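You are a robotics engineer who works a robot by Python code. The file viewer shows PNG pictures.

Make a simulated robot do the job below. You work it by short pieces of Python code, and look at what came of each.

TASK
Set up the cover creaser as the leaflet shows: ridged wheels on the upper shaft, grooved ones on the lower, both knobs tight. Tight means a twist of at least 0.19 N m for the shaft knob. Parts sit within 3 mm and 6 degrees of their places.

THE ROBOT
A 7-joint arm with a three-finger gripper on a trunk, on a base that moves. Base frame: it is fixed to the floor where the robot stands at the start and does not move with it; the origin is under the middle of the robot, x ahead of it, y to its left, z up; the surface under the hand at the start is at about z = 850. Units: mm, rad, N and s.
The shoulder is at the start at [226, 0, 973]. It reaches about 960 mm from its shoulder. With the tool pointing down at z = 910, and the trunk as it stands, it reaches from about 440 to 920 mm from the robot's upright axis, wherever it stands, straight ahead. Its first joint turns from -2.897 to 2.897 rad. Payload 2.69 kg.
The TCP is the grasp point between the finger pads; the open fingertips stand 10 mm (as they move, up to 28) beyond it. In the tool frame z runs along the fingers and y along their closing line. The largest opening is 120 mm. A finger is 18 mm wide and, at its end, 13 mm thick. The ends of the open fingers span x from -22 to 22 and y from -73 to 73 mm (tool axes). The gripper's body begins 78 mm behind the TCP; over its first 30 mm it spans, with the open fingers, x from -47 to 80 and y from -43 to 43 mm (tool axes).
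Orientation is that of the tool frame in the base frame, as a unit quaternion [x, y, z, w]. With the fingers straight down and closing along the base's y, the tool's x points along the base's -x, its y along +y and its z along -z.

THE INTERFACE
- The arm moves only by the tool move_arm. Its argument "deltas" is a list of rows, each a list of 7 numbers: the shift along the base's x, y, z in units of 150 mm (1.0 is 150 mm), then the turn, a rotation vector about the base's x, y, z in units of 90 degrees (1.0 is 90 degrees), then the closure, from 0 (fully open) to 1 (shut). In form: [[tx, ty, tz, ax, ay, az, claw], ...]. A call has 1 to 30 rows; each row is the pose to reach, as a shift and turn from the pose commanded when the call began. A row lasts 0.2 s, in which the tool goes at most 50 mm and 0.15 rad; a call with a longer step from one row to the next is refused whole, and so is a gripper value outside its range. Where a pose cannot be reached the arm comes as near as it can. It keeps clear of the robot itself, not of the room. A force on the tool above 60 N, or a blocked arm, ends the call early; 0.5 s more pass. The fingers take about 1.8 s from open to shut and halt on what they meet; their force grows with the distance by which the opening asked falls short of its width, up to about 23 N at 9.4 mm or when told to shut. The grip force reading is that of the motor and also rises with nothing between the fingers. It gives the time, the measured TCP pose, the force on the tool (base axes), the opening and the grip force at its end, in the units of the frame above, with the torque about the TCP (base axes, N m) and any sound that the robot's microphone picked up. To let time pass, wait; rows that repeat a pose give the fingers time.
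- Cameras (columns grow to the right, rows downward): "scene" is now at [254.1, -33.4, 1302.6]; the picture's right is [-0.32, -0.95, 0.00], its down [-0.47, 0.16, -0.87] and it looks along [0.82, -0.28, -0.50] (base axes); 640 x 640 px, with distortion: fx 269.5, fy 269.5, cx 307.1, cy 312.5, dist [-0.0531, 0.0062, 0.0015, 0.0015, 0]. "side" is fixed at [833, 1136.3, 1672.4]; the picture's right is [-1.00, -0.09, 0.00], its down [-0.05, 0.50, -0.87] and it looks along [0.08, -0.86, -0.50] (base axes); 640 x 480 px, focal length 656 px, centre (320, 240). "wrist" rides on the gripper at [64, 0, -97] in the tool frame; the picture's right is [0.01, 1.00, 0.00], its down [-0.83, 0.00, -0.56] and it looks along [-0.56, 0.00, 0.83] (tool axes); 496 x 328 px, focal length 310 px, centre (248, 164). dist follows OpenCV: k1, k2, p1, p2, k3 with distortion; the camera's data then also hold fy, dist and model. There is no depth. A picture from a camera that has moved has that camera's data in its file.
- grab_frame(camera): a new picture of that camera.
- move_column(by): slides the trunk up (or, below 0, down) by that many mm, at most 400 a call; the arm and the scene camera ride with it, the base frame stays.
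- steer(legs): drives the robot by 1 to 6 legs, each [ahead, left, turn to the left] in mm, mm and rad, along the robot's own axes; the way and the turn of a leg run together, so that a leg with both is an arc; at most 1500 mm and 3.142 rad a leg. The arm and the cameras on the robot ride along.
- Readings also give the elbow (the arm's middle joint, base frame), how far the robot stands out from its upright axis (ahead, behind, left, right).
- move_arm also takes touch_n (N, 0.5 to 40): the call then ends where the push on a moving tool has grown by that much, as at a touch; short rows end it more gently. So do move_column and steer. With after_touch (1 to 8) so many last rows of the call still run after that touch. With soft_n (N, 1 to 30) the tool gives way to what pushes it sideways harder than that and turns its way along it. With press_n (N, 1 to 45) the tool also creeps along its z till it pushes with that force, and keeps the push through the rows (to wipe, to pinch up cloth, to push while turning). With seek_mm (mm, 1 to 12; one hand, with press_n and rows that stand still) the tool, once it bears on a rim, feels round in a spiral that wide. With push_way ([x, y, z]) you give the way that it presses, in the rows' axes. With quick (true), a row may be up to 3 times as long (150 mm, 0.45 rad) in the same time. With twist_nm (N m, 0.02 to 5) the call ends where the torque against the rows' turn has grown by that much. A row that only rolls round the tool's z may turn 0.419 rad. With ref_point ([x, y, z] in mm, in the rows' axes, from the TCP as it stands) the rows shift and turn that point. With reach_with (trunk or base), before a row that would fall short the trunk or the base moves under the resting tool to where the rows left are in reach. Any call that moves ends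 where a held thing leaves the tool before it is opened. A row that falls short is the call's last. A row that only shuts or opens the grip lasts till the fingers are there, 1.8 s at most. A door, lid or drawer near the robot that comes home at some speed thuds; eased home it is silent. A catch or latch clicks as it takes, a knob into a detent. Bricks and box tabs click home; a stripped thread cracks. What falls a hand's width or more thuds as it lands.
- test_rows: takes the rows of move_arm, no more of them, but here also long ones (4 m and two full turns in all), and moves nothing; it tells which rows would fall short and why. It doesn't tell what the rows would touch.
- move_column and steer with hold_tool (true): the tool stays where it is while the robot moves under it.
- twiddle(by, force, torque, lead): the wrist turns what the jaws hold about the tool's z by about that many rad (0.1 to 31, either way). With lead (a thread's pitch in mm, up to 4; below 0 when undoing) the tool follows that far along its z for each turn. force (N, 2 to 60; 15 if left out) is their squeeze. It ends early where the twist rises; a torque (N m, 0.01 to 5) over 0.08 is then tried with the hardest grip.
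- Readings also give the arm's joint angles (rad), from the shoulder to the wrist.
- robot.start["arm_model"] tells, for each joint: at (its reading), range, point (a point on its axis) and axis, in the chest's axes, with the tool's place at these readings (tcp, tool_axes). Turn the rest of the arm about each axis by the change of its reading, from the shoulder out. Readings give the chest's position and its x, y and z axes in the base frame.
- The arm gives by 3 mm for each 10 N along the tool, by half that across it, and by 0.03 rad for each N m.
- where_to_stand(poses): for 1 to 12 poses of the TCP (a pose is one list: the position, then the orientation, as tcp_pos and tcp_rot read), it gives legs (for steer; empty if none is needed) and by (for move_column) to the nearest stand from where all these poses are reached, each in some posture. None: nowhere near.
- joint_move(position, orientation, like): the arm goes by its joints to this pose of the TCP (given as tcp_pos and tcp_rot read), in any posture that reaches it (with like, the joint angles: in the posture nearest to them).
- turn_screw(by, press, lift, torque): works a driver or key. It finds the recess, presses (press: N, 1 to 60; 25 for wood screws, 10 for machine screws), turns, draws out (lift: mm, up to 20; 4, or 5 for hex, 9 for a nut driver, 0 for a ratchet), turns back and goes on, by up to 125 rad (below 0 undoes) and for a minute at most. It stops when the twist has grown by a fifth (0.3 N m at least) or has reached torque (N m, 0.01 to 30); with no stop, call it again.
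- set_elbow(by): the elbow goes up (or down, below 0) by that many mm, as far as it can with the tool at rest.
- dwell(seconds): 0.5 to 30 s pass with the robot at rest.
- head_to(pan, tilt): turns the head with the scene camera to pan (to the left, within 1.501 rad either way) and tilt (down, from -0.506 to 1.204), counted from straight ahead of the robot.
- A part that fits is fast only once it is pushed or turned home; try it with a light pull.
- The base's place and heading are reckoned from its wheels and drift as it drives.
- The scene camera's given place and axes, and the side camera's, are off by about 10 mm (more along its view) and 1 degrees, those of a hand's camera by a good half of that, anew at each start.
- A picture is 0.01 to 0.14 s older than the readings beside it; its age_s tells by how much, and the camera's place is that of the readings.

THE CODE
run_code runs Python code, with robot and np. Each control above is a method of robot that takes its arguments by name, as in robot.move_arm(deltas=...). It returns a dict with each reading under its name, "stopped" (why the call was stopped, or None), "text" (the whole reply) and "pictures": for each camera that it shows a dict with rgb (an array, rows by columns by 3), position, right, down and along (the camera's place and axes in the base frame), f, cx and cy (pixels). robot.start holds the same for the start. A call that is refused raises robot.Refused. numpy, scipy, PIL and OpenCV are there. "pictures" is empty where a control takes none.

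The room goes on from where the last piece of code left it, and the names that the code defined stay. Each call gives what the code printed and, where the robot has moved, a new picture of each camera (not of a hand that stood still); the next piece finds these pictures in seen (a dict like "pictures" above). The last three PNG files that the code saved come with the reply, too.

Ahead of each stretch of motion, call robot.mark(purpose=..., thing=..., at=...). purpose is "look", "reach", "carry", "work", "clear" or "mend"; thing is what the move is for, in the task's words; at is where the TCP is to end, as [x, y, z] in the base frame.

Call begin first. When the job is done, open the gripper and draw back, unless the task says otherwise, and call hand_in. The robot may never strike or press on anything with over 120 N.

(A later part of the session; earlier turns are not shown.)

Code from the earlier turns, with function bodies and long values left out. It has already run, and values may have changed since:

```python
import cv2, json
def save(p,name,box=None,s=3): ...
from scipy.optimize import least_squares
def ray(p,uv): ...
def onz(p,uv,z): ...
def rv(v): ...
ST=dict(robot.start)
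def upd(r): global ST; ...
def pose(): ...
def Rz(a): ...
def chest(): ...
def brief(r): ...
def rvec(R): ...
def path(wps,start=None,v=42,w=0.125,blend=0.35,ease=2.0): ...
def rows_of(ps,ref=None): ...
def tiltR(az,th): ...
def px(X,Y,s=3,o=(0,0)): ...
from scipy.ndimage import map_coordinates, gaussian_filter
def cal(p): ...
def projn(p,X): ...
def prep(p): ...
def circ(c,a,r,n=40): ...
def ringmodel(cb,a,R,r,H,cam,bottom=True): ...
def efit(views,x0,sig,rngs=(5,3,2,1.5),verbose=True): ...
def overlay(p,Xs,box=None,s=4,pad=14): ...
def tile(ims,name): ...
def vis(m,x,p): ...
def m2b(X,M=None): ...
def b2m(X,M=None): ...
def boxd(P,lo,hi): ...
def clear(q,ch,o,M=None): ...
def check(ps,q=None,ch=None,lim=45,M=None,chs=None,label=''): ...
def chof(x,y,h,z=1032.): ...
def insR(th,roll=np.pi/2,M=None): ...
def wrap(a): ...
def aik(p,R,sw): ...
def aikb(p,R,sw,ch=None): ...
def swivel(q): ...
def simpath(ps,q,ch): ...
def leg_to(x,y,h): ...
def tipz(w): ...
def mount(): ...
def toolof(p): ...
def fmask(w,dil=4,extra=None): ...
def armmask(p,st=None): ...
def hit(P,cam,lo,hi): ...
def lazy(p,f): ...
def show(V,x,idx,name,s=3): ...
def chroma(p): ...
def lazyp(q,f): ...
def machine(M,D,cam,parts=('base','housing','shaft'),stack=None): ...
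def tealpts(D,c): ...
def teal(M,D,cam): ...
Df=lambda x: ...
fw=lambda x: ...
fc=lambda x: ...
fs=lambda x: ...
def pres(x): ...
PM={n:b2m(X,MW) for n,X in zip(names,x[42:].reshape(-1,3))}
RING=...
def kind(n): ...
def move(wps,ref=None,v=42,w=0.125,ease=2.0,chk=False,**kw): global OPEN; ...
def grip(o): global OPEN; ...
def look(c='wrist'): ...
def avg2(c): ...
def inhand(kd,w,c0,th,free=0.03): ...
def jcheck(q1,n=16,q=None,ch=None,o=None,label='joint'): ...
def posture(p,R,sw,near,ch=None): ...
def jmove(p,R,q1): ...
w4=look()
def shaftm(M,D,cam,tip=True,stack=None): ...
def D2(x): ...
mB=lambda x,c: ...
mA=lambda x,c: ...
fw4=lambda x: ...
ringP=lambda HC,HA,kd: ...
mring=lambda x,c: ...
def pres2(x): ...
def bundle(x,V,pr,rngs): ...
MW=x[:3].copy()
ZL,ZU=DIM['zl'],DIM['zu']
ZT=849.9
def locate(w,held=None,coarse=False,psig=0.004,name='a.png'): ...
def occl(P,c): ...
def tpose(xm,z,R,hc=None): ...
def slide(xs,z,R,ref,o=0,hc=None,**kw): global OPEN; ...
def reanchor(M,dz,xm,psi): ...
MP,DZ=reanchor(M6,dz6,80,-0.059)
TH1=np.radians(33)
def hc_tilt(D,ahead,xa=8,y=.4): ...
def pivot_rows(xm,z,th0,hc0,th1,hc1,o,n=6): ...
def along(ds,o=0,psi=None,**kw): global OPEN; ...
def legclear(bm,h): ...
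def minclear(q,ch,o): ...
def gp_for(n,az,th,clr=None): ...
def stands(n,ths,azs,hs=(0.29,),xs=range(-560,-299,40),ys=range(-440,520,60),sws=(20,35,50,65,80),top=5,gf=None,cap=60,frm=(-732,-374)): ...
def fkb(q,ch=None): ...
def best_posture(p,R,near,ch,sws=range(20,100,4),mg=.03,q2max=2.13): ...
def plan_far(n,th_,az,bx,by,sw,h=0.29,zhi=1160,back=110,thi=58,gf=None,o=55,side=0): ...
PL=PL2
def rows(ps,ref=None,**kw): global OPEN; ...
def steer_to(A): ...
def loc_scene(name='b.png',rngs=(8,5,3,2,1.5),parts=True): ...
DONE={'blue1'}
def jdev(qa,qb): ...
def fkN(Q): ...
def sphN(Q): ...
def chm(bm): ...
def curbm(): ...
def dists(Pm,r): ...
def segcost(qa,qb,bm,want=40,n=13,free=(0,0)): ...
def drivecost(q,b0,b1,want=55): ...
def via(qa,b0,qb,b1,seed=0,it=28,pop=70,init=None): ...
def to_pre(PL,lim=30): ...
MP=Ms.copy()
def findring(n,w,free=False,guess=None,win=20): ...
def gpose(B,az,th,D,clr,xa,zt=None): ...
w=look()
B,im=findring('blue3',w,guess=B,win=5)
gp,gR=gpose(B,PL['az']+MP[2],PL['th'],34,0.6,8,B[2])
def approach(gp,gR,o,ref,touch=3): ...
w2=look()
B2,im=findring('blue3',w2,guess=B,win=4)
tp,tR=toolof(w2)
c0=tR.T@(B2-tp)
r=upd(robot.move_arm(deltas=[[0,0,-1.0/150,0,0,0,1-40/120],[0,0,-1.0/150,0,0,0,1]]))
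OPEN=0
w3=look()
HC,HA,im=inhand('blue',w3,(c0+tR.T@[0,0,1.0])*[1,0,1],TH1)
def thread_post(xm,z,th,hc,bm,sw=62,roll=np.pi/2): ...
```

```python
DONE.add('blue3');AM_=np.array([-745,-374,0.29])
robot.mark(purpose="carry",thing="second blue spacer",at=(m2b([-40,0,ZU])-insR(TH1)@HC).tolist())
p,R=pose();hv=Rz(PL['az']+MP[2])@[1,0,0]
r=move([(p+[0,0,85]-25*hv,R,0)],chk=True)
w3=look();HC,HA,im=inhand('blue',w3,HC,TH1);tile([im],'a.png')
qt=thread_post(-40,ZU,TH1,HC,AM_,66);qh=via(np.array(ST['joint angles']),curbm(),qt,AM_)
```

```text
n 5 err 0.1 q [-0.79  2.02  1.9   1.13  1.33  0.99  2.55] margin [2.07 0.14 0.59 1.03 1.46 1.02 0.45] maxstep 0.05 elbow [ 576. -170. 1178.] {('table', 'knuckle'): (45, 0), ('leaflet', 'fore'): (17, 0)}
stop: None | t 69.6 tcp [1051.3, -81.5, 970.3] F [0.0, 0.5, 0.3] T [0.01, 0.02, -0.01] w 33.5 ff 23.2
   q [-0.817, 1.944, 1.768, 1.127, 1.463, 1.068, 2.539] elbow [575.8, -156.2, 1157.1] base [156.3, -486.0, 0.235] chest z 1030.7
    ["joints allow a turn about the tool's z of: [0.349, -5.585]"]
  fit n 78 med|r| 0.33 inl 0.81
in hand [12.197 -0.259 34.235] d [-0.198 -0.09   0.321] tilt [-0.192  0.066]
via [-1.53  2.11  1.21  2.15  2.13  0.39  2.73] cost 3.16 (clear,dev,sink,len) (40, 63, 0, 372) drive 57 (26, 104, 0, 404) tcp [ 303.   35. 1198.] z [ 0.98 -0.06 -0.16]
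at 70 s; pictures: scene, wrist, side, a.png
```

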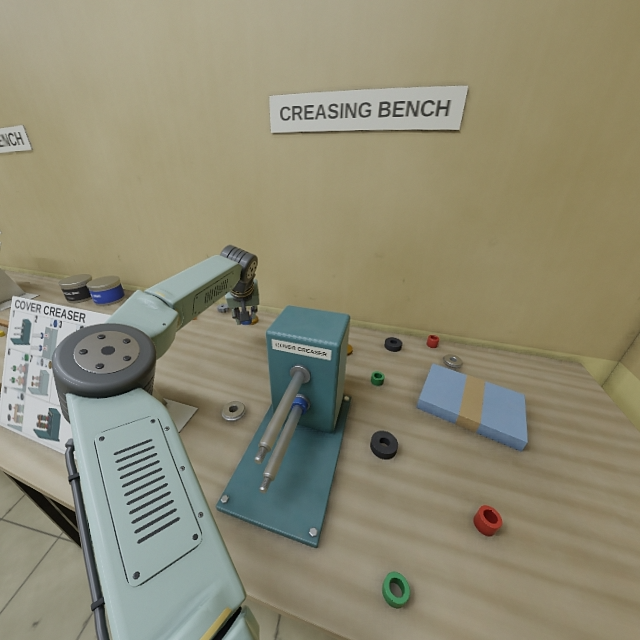

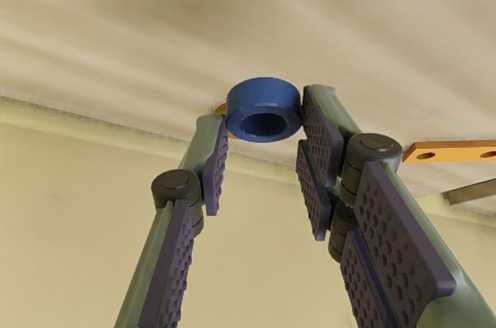

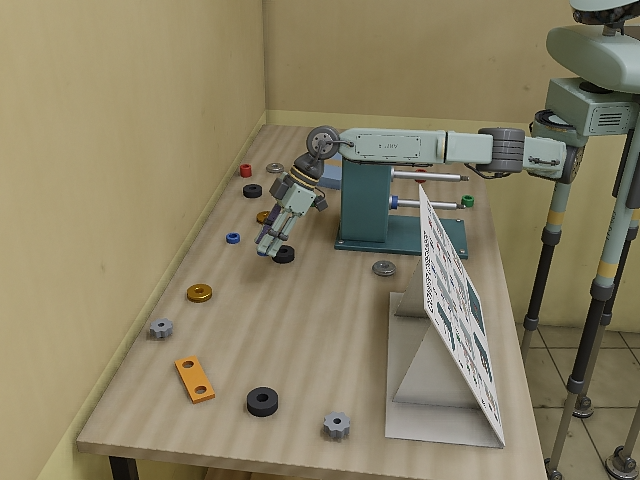

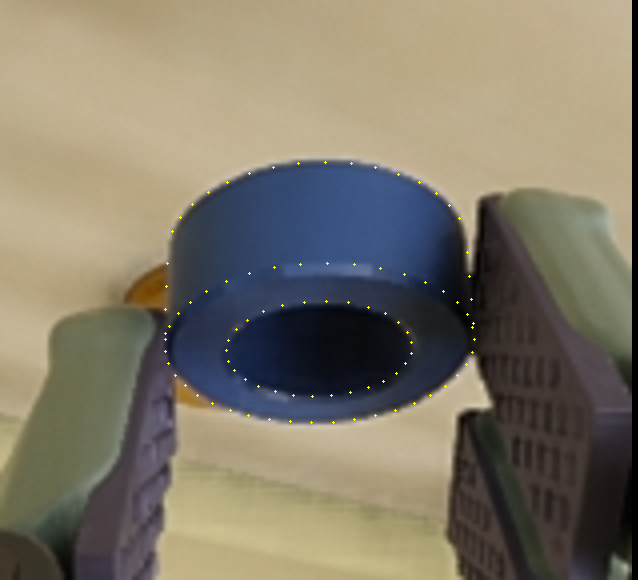

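```python
def travel(qh,bm,minc=38):
    r=jmove(*fkb(qh),qh);c=drivecost(np.array(ST['joint angles']),curbm(),bm)[1];print('drive clearance',c);assert c>=minc
    bb=m2b([bm[0],bm[1],0]);r=steer_to((bb[0],bb[1],bm[2]+MP[2]));assert not r['stopped']
def to_thread(xm,z,th,sw=66,lim=18,roll=np.pi/2):
    global DZ
    DZ=1.0;R=insR(th,roll);p=tpose(xm,z,R);q=[q for q in aikb(p,R,np.radians(sw)) if q[5]<0][0];c=segcost(np.array(ST['joint angles']),q,curbm(),free=(1,1),n=25)[1];print('to thread',q,c);assert c[0]>=lim
    return jmove(p,R,q)
travel(qh,AM_);MP=loc_scene()
r=to_thread(-40,ZU,TH1)
w4=look();HC,HA,im=inhand('blue',w4,HC,TH1,free=.015);M4,dz4=locate(w4,'blue',coarse=True);tp,tR=toolof(w4);print('ring face',b2m(tp+tR@HC,M4)-[0,0,ZU+dz4])
```

```text
Traceback (most recent call last):
  File "code41", line 9, in <module>
    travel(qh,AM_);MP=loc_scene()
    ~~~~~~^^^^^^^^
  File "code41", line 3, in travel
    r=jmove(*fkb(qh),qh);c=drivecost(np.array(ST['joint angles']),curbm(),bm)[1];print('drive clearance',c);assert c>=minc
  File "code22", line 3, in jmove
    r=upd(robot.joint_move(position=[float(v) for v in p],orientation=quat(R),like=[float(v) for v in q1]));brief(r);return r
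          ~~~~~~~~~~~~~~~~^^^^^^^^^^^^^^^^^^^^^^^^^^^^^^^^^^^^^^^^^^^^^^^^^^^^^^^^^^^^^^^^^^^^^^^^^^^^^^^^
Refused: it found no way there; nothing moved
at 70 s; pictures: scene, wrist, side
```

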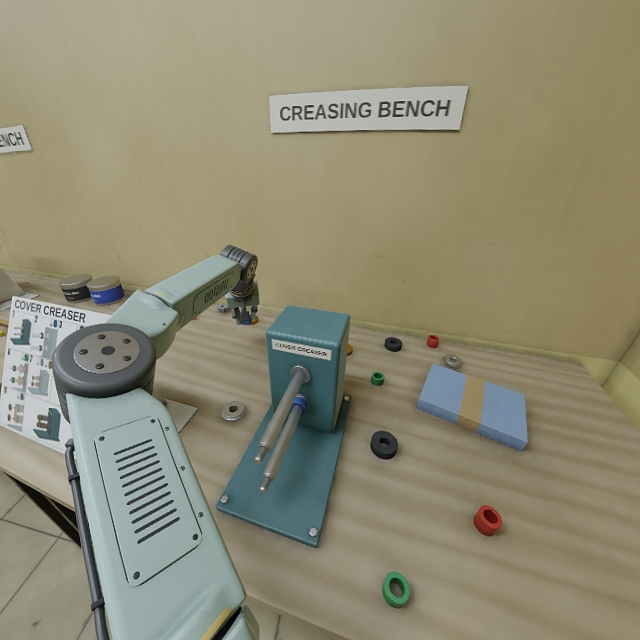

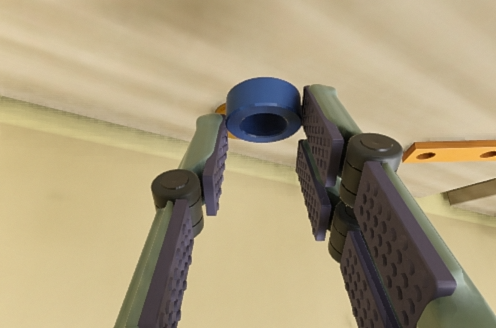

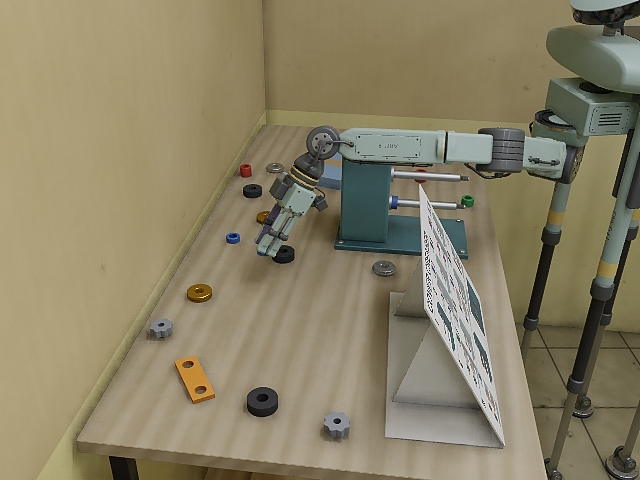

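```python
ph,Rh=fkb(qh);ps=path([(ph,Rh,0)]);qq=check(ps);print(robot.test_rows(deltas=rows_of(ps))['text'])
qh2=np.array([-1.11,2.08,1.67,1.6,.48,-.07,2.42]);qn=np.array(ST['joint angles'])
print(segcost(qn,qh2,curbm(),free=(1,0)),drivecost(qh2,curbm(),AM_),segcost(qh2,qt,AM_,free=(0,1)))
save(seen['side'],'a.png',(440,0,640,260),5)
```

```text
n 14 err 0.1 q [-1.55  2.15  1.23  2.15  2.17  0.34  2.65] margin [1.31 0.   0.8  0.42 0.69 0.96 0.35] maxstep 0.15 elbow [ 348. -140. 1239.] {('leaflet', 'fore'): (39, 0), ('housing', 'palm'): (16, 7), ('housing', 'cam'): (33, 9)}
every row is in reach
(np.float64(1.3435195342763737), (38, 52, 0, 276)) (np.float64(1.8663252234018501), 36) (np.float64(6.378970962443868), (-13, 12, 0, 279))
at 70 s; pictures: scene, wrist, side, a.png
```

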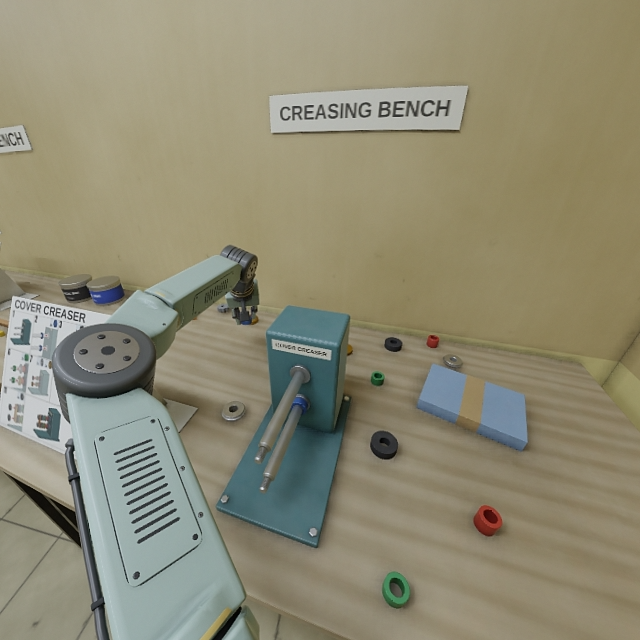

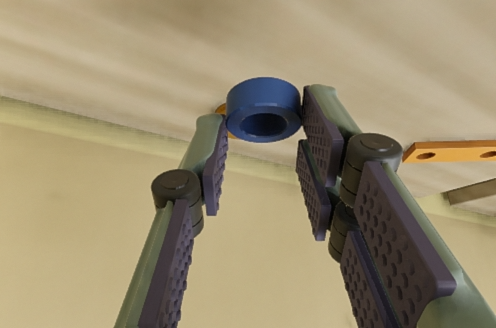

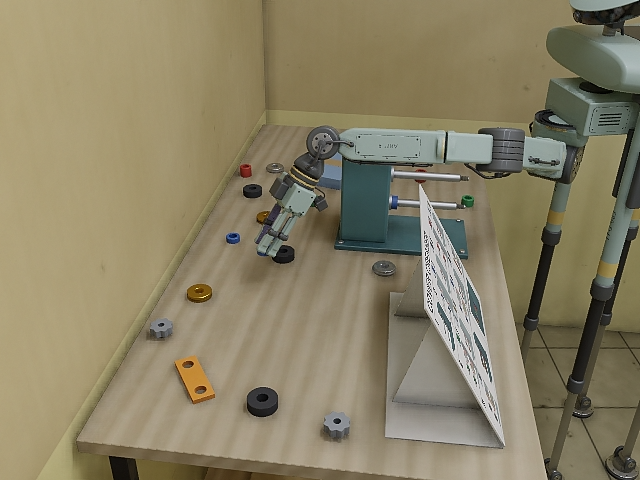

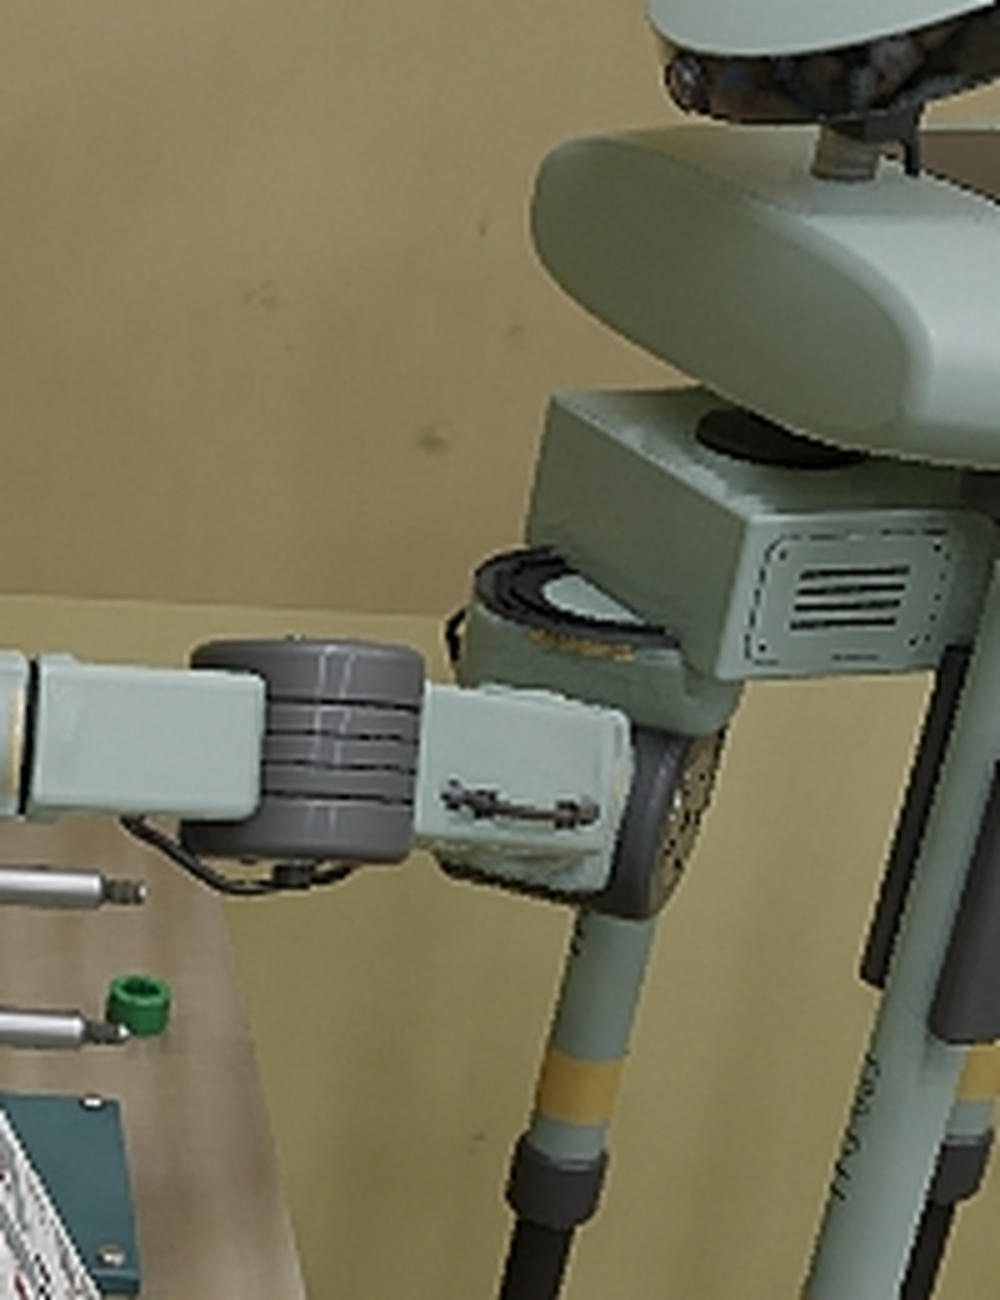

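```python
s_=prep(cal(seen['side']|{'name':'side'}));bm=curbm();cpW=m2b(chm(bm)[0],MW);cRW=Rz(bm[2]+MW[2])
f=lambda x:(projn(s_,cpW+np.array([[x[0],x[1],x[2]],[x[0],x[1],x[3]],[x[0],-x[1],x[3]]])@cRW.T)-[[584,135.6],[589.6,103],[550.6,79]]).ravel()
sol=least_squares(f,[90,130,100,200]);print(sol.x,sol.fun);CB=sol.x
def chestd(Q):
    P,r,_=sphN(np.atleast_2d(Q));return (boxd(P[:,3:].reshape(-1,3),[-150,-CB[1],CB[2]],[CB[0],CB[1],CB[3]+90]).reshape(len(P),-1)-r[3:]).min(1)
print(chestd(np.array([[-1.11,2.12,1.67,1.6,.48,-.07,2.42],[-1.695,1.888,2.016,2.358,.874,-.698,2.218],[-1.35,2.12,1.29,1.81,1.78,1.01,2.13],qh,qt])))
```

```text
[110.16  97.21  95.59 170.37] [-0.83 -0.18  0.66  0.42  0.17 -0.27]
[ -0.03  12.36 -14.71 -15.18   4.83]
at 70 s; pictures: none, as the robot has not moved
```

```python
_segcost=segcost
def segcost(qa,qb,bm,want=40,n=13,free=(0,0)):
    c,info=_segcost(qa,qb,bm,want,n,free);Q=qa+(qb-qa)*np.linspace(0,1,7)[:,None];d=chestd(Q[1:] if free[0] else Q).min()
    return c+.15*max(0,3-d),info+(round(float(d)),)
qt=thread_post(-40,ZU,TH1,HC,AM_,68);qh=via(np.array(ST['joint angles']),curbm(),qt,AM_,init=np.array([-1.3,2.0,1.3,1.9,1.6,.3,2.6]))
```

```text
via [-1.23  1.97  1.21  1.96  2.11  0.78  2.71] cost 3.15 (clear,dev,sink,len) (40, 24, 0, 315, 8) drive 59 (26, 159, 0, 481, 6) tcp [ 365.   58. 1200.] z [ 0.97  0.11 -0.24]
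at 70 s; pictures: none, as the robot has not moved
```

```python
travel(qh,AM_);MP=loc_scene()
r=to_thread(-40,ZU,TH1,sw=68)
w4=look();HC,HA,im=inhand('blue',w4,HC,TH1,free=.015);M4,dz4=locate(w4,'blue',coarse=True);tp,tR=toolof(w4);print('ring face',b2m(tp+tR@HC,M4)-[0,0,ZU+dz4])
```

```text
stop: None | t 71.6 tcp [978.2, -274.9, 1200.0] F [0.2, -0.3, -0.9] T [-0.02, 0.02, 0.0] w 32.8 ff 23.0
   q [-1.243, 1.99, 1.216, 1.963, 2.103, 0.77, 2.698] elbow [443.9, -114.1, 1186.1] base [156.3, -486.0, 0.235] chest z 1030.8
drive clearance 59
stop: None | t 74.2 tcp [669.2, -442.8, 1198.9] F [-0.1, -0.1, 0.0] T [0.03, 0.02, -0.02] w 32.8 ff 23.0
   q [-1.241, 1.99, 1.216, 1.962, 2.103, 0.771, 2.697] elbow [133.7, -282.6, 1188.8] base [-150.0, -654.7, 0.233] chest z 1029.8
  fit n 55 med|r| 0.11 inl 1.00
scene: machine [ 609.484 -317.836   -0.052] change [ 3.074 -0.428 -0.006]
to thread [-1.516  1.92   1.737  2.453  0.045 -1.207  2.743] (10, 156, 0, 479, 5)
Traceback (most recent call last):
  File "code45", line 3, in <module>
    r=to_thread(-40,ZU,TH1,sw=68)
  File "code41", line 7, in to_thread
    DZ=1.0;R=insR(th,roll);p=tpose(xm,z,R);q=[q for q in aikb(p,R,np.radians(sw)) if q[5]<0][0];c=segcost(np.array(ST['joint angles']),q,curbm(),free=(1,1),n=25)[1];print('to thread',q,c);assert c[0]>=lim
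                                                                                                                                                                                                   ^^^^^^^^^
AssertionError
at 74 s; pictures: scene, wrist, side, b.png
```

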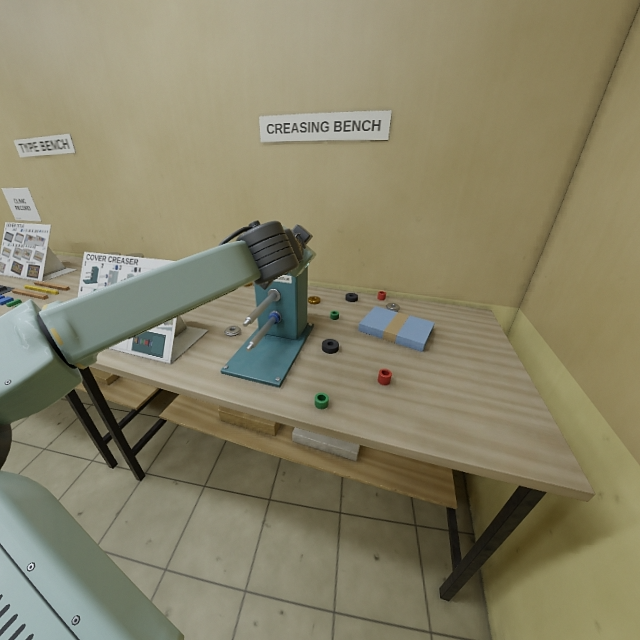

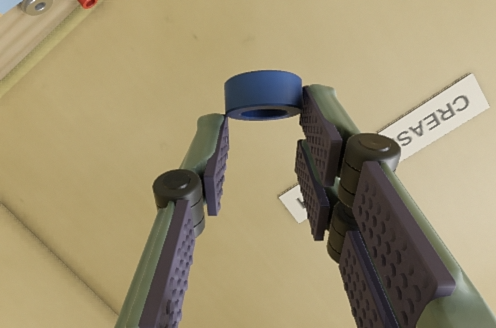

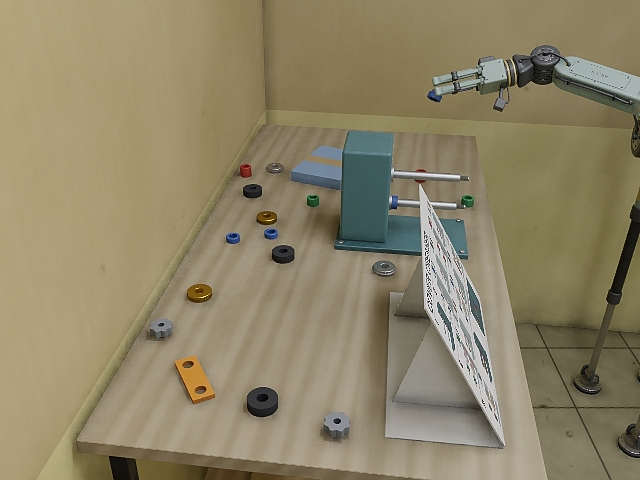

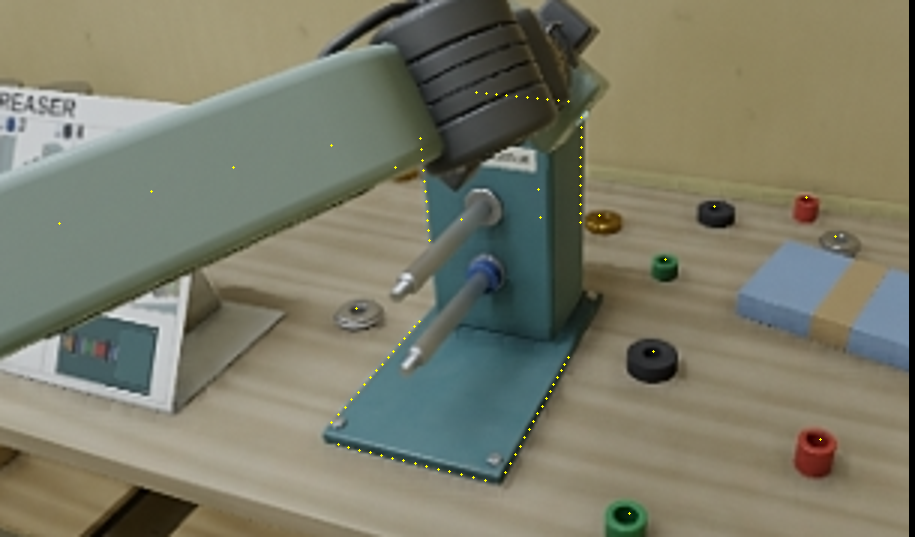

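```python
w4=look();best=None;p=prep(cal(w4));tp,tR=toolof(w4)
for th_ in (45,50,55,60):
    th_=np.radians(th_);ha=np.array([-np.sin(th_),0,-np.cos(th_)]);c=np.array([7.5,0,26.5])-ha*10
    print(np.degrees(th_));hc,hax,im=inhand('blue',w4,c,th_,free=.08)
    print('  angle',np.degrees(np.arctan2(-hax[0],-hax[2])))
tile([im],'a.png');save(w4,'b.png',(190,55,350,190),8)
```

```text
45.0
  fit n 32 med|r| 0.50 inl 0.59
in hand [15.003 -0.444 32.78 ] d [ 0.431 -0.444 -0.791] tilt [1.965 0.582]
  angle 45.59844910371918
50.0
  fit n 63 med|r| 0.35 inl 0.70
in hand [17.91  -0.528 32.65 ] d [ 2.75  -0.528 -0.278] tilt [ 3.795 12.132]
  angle 62.1943464642133
55.0
  fit n 64 med|r| 0.36 inl 0.75
in hand [18.202 -0.481 31.781] d [ 2.511 -0.481 -0.455] tilt [5.665 7.644]
  angle 62.77459020091563
59.99999999999999
  fit n 60 med|r| 0.37 inl 0.77
in hand [18.174 -0.495 31.246] d [ 2.014 -0.495 -0.254] tilt [6.501 4.19 ]
  angle 64.34725763424258
at 74 s; pictures: a.png, b.png
```

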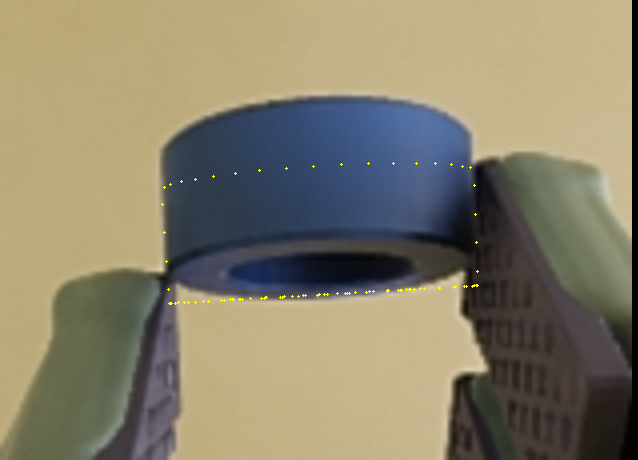

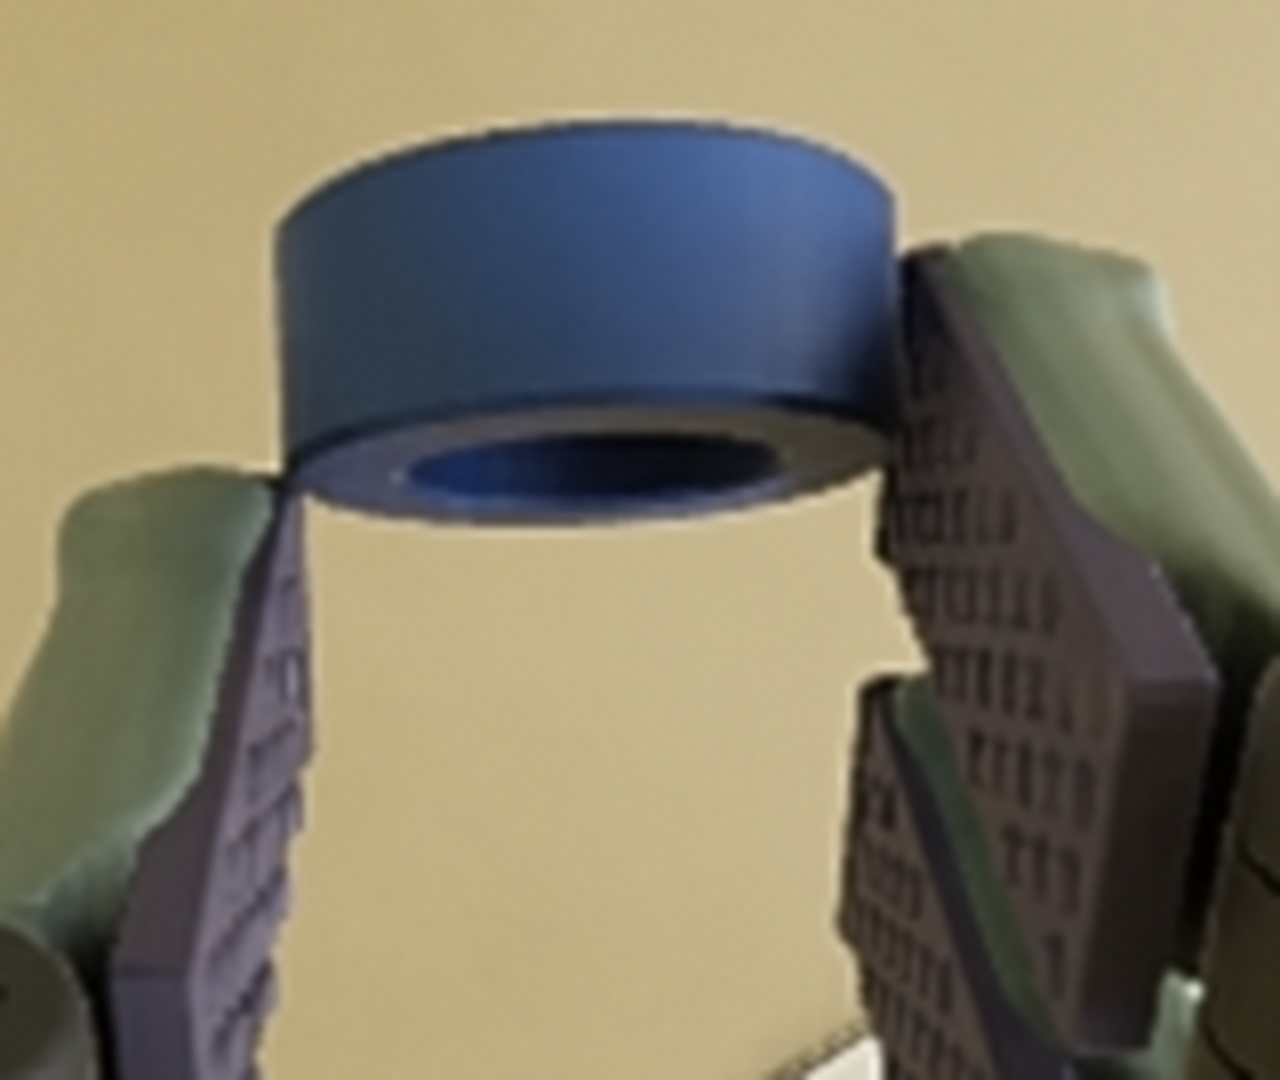

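```python
pc=prep(cal(w4));uv=px(592,462,8,(190,55));d=309.8*16.95/37.8;v=ray(pc,uv);cr=tR.T@(pc['position']+v*d/(v@pc['along'])-tp);th_=np.radians(53)
ha=np.array([-np.sin(th_),0,-np.cos(th_)]);print(cr)
R_,r_,H_=RING['blue'];ax=lambda x:rv([x[3],x[4],0])@ha
m=lambda x,cam:ringmodel(tp+tR@x[:3],tR@ax(x),R_,r_,H_,cam)
x,_=efit([(pc,m,None)],np.r_[cr-ha*12.2,.07,0],[1,1,1,.05,.05],(2,1.5,1.2));HC,HA=x[:3],ax(x);print(HC,HA,np.degrees(np.arctan2(-HA[0],-HA[2])));tile([overlay(pc,[vis(m,x,pc)],s=5,pad=25)],'a.png')
Rs=tiltR(MP[2],np.radians(47));Bs=m2b([135,-262,ZT]);ps_=Bs+[0,0,9]-Rs@HC
low=min((ps_+Rs@np.array(c))[2] for c in ([22,20,28],[80,0,-82],[80,0,-112],[24,20,-25]));print('lowest hand point',low,'ring low',(ps_+circ(HC,HA,17,24)[0]@Rs.T)[:,2].min())
ps=path([(ps_+[0,0,120],Rs,0),(ps_,Rs,0)],v=36,w=.1,ease=3);check(ps);print(robot.test_rows(deltas=rows_of(ps))['text'])
```

```text
[ 9.051  0.003 29.147]
  fit n 85 med|r| 0.30 inl 0.69
[20.14  -0.487 33.357] [-0.802  0.033 -0.596] 53.37468089910482
lowest hand point 861.1936803952269 ring low 856.9328054074389
 n 15 err 0.1 q [-0.76  1.74  1.62  1.88  2.13  0.97  2.06] margin [1.63 0.17 0.94 0.6  0.73 0.96 0.32] maxstep 0.08 elbow [ 290. -325. 1088.] {('table', 'knuckle'): (43, 14)}
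every row is in reach
at 74 s; pictures: scene, wrist, side, a.png
```

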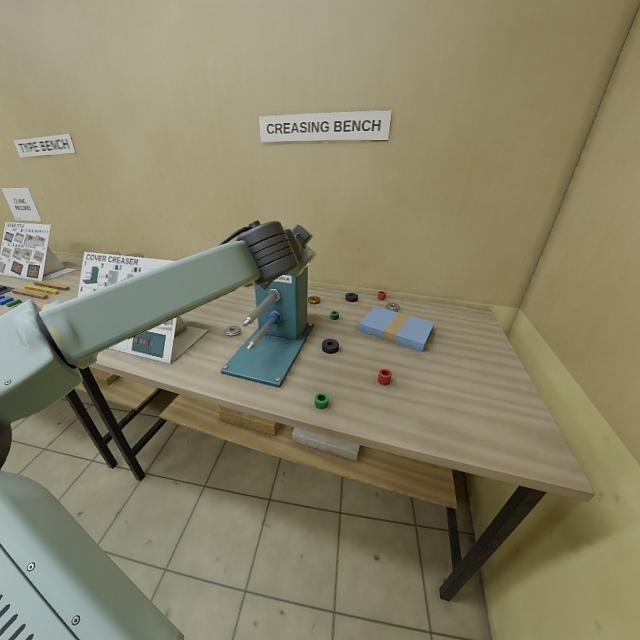

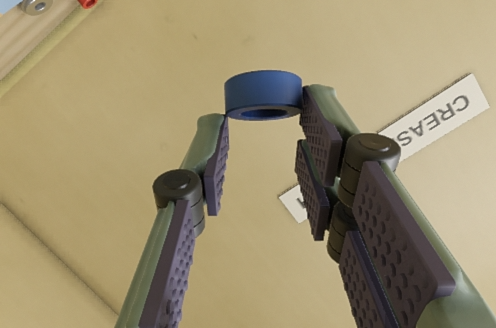

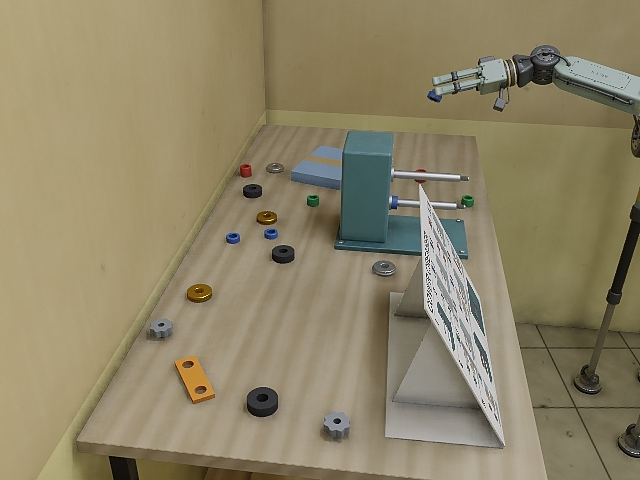

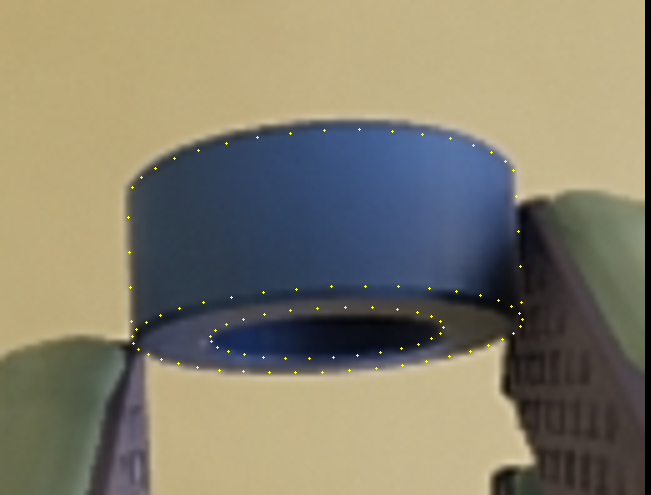

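```python
robot.mark(purpose="mend",thing="second blue spacer",at=ps_.tolist())
r=rows(ps)
if ST['width']>25:
    r=upd(robot.move_arm(deltas=[[0,0,-k/150,0,0,0,1] for k in (2,4,5.5,7,8,9)],touch_n=2));brief(r)
```

```text
stop: stopped in row 12: the held thing left the tool; the commanded pose is now the measured one | t 76.9 tcp [719.5, -579.3, 1011.0] F [-0.3, -0.1, -0.2] T [0.04, 0.01, 0.02] w 0.3 ff 18.4
   q [-0.778, 1.826, 1.414, 1.826, 1.93, 1.098, 2.234] elbow [284.0, -331.4, 1128.0] base [-155.5, -654.4, 0.231] chest z 1033.5
    ["joints allow a turn about the tool's z of: [0.873, -5.934]", 'heard: thud', 'stopped in row 12: the held thing left the tool; the commanded pose is now the measured one']
at 77 s; pictures: scene, wrist, side
```

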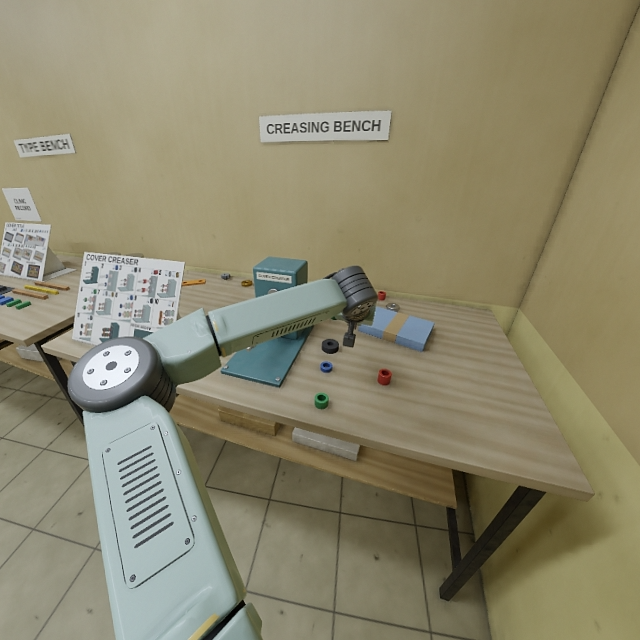

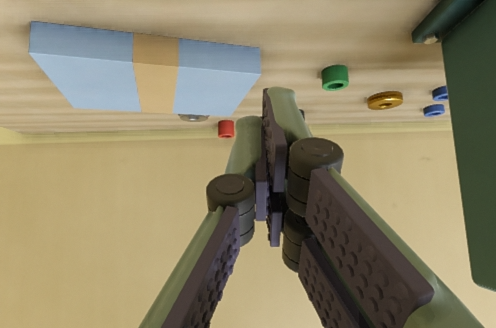

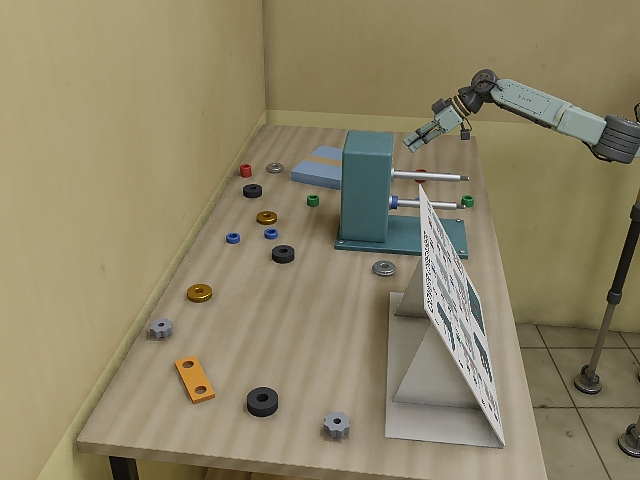

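```python
RING['blue']=(16.95,10.15,12.4)
MP=loc_scene();c=prep(cal(look('scene')));PM['blue3']=b2m(onz(c,(326.3,365.3),862));print(PM['blue3'])
th=np.radians(5);az=MP[2]+0.0
gp,gR=gpose(m2b(PM['blue3']),az,th,34,1.0,0.5)
robot.mark(purpose="mend",thing="second blue spacer",at=gp.tolist())
OPEN=0;r=move([(gp-55*gR[:,2],gR,54)],chk=True)
w=look();B,im=findring('blue3',w);tile([im],'a.png')
```

```text
fit n 48 med|r| 0.07 inl 0.98
scene: machine [ 609.467 -317.166   -0.056] change [-0.016  0.67  -0.004]
[  93.191 -188.594  862.   ]
 n 8 err 0.0 q [-0.58  1.82  1.53  1.28  1.38  1.6   2.72] margin [2.09 0.33 1.04 0.76 0.97 0.41 0.28] maxstep 0.12 elbow [ 332. -375. 1123.] {}
stop: None | t 79.2 tcp [685.5, -511.3, 934.7] F [-0.1, -0.2, 1.4] T [-0.03, -0.03, -0.03] w 54.1 ff 0.1
   q [-0.585, 1.812, 1.52, 1.285, 1.384, 1.602, 2.717] elbow [332.8, -371.1, 1121.0] base [-155.3, -654.4, 0.231] chest z 1031.7
    ["joints allow a turn about the tool's z of: [0.175, -5.76]"]
  fit n 90 med|r| 0.11 inl 1.00
blue3 at [ 693.96 -510.01   16.92   10.2    12.05  849.27] shift [1.95 0.65]
at 79 s; pictures: scene, wrist, side, b.png, a.png
```

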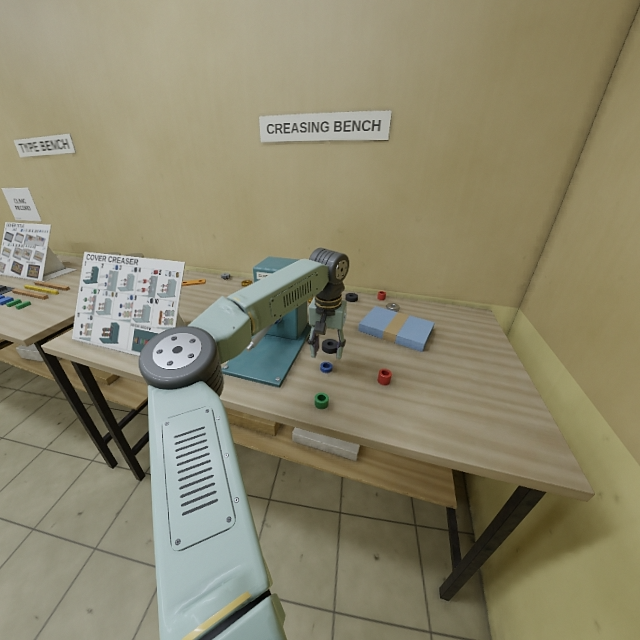

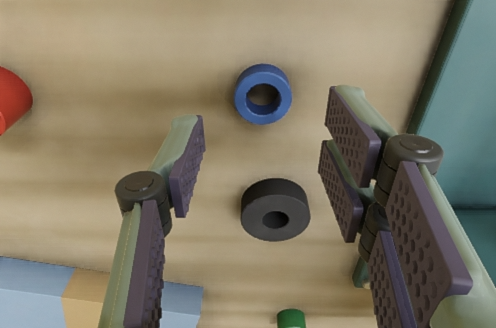

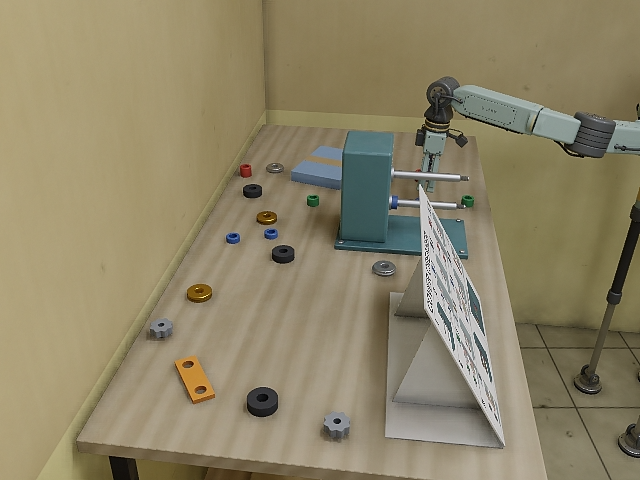

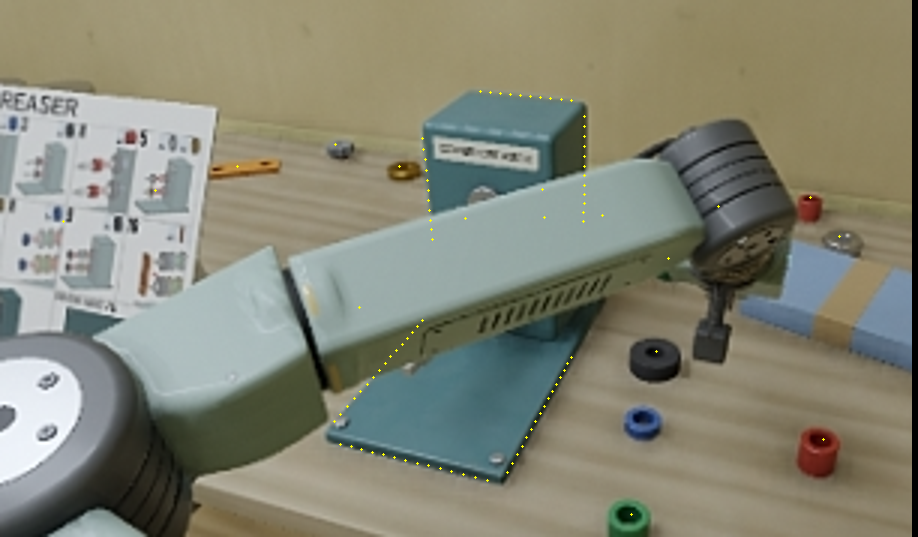

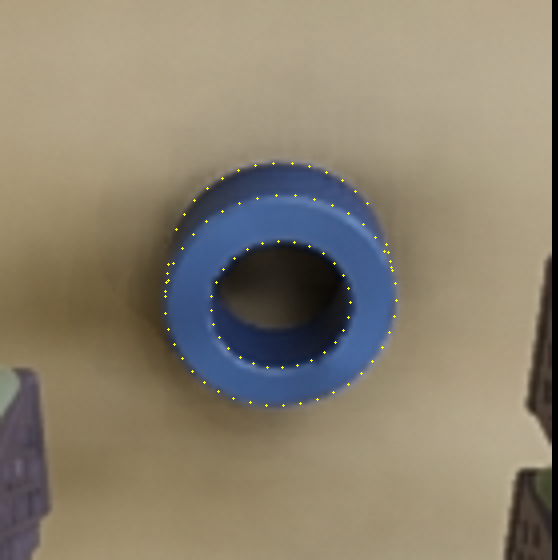

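```python
def take(n,B,w,az,th,clr=1.2,xa=None,extra=14):
    global HC,HA,OPEN
    kd=kind(n);D=2*RING[kd][0];xa=6*th if xa is None else xa;gp,gR=gpose(B,az,th,D,clr,xa,(B[2]+ZT)/2 if False else B[2]);ref=toolof(w)
    ps=path([(gp+[0,0,14],gR,D+extra),(gp,gR,D+extra)],start=(*ref,OPEN),v=18);r=rows(ps+[(gp,gR,0)],ref)
    w=look();c0=gR.T@(B-gp);HC,HA,im=inhand(kd,w,c0,th,free=.01);DONE.add(n);return w,im
def retreat_via(qt,th,zmin=975):
    p,R=pose();Rt=fkb(qt)[1];pm=b2m(p);best=None
    for vx in (-20,20,60):
      for vy in (-170,-230,-290):
        for vz in (zmin,zmin+60):
          for u in (.2,.4):
            Rv=rv(u*rvec(Rt@R.T))@R;v=m2b([vx,vy,vz]);wp=[(p+[0,0,65]+.15*(v-p)*[1,1,0],R,0),(v,Rv,0)];ps=path(wp);qs,em=simpath(ps,np.array(ST['joint angles']),chest())
            c,info=segcost(qs[-1],qt,curbm(),free=(0,1),n=21);c+=em+np.linalg.norm(v-p)/400+u*.3
            if best is None or c<best[0]: best=(c,info,(vx,vy,vz,u),ps)
    print('retreat',best[:3]);return best[3]
def to_thread(xm,z,th,sw=68,lim=12,roll=np.pi/2):
    global DZ
    DZ=1.0;R=insR(th,roll);p=tpose(xm,z,R);q=[q for q in aikb(p,R,np.radians(sw)) if q[5]<0][0];c=segcost(np.array(ST['joint angles']),q,curbm(),free=(1,1),n=25)[1];print('to thread',q,c);assert c[0]>=lim
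    return jmove(p,R,q)
def align(kd,z,th,coarse=False):
    global HC,HA,MP,DZ
    w=look();HC,HA,im=inhand(kd,w,HC,th,free=.012);M,dz=locate(w,kd,coarse=coarse);tp,tR=toolof(w);print('ring face',b2m(tp+tR@HC,M)-[0,0,z+dz]);MP,DZ=M,dz;return w
w,im=take('blue3',B,w,az,th)
robot.mark(purpose="carry",thing="second blue spacer",at=(m2b([-48,0,ZU])-insR(th)@HC).tolist())
qt=thread_post(-48,ZU,th,HC,curbm(),68);ps=retreat_via(qt,th);check(ps);r=rows(ps)
r=to_thread(-48,ZU,th);w=align('blue',ZU,th)
```

```text
stop: None | t 81.7 tcp [693.1, -510.0, 879.7] F [-0.1, 0.6, -0.1] T [-0.01, -0.03, 0.01] w 33.2 ff 22.7
   q [-0.578, 1.745, 1.576, 1.297, 1.44, 1.534, 2.704] elbow [337.8, -371.4, 1094.4] base [-155.3, -654.4, 0.231] chest z 1031.7
    ["joints allow a turn about the tool's z of: [0.175, -5.76]"]
  fit n 73 med|r| 0.18 inl 0.96
in hand [ 0.616 -0.132 30.786] d [-0.176 -0.132 -0.274] tilt [-0.346 -0.2  ]
retreat (np.float64(2.9388517280036672), (12, 20, 1, 255, 10), (-20, -230, 975, 0.4))
 n 11 err 0.0 q [-1.17  1.67  1.29  2.13  1.55  1.07  1.87] margin [1.69 0.34 1.   0.44 1.31 0.41 0.3 ] maxstep 0.12 elbow [ 159. -257. 1076.] {}
stop: None | t 84.4 tcp [574.9, -545.3, 976.2] F [0.7, 0.2, -0.7] T [0.03, -0.01, 0.03] w 33.2 ff 23.1
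   q [-1.173, 1.658, 1.278, 2.135, 1.552, 1.077, 1.868] elbow [160.3, -255.9, 1074.4] base [-155.3, -654.4, 0.231] chest z 1031.7
    ["joints allow a turn about the tool's z of: [1.047, -4.887]"]
to thread [-1.76  1.9   1.77  2.29  0.78 -0.45  2.18] (18, 19, 1, 256, 10)
stop: None | t 87.0 tcp [530.6, -314.4, 1018.8] F [0.2, 1.0, 0.3] T [0.0, 0.02, 0.04] w 31.3 ff 22.3
   q [-1.761, 1.916, 1.777, 2.288, 0.798, -0.459, 2.155] elbow [-39.6, -278.3, 1145.1] base [-155.3, -654.4, 0.231] chest z 1031.6
  fit n 33 med|r| 0.53 inl 0.67
in hand [ 1.309 -0.942 30.164] d [ 0.694 -0.81  -0.622] tilt [ 0.251 -0.255]
  fit n 126 med|r| 0.27 inl 0.74
machine [ 609.965 -318.081   -0.06     1.012] change [ 0.497 -0.915 -0.004]
ring face [-48.178   1.204   1.459]
at 87 s; pictures: scene, wrist, side, a.png
```

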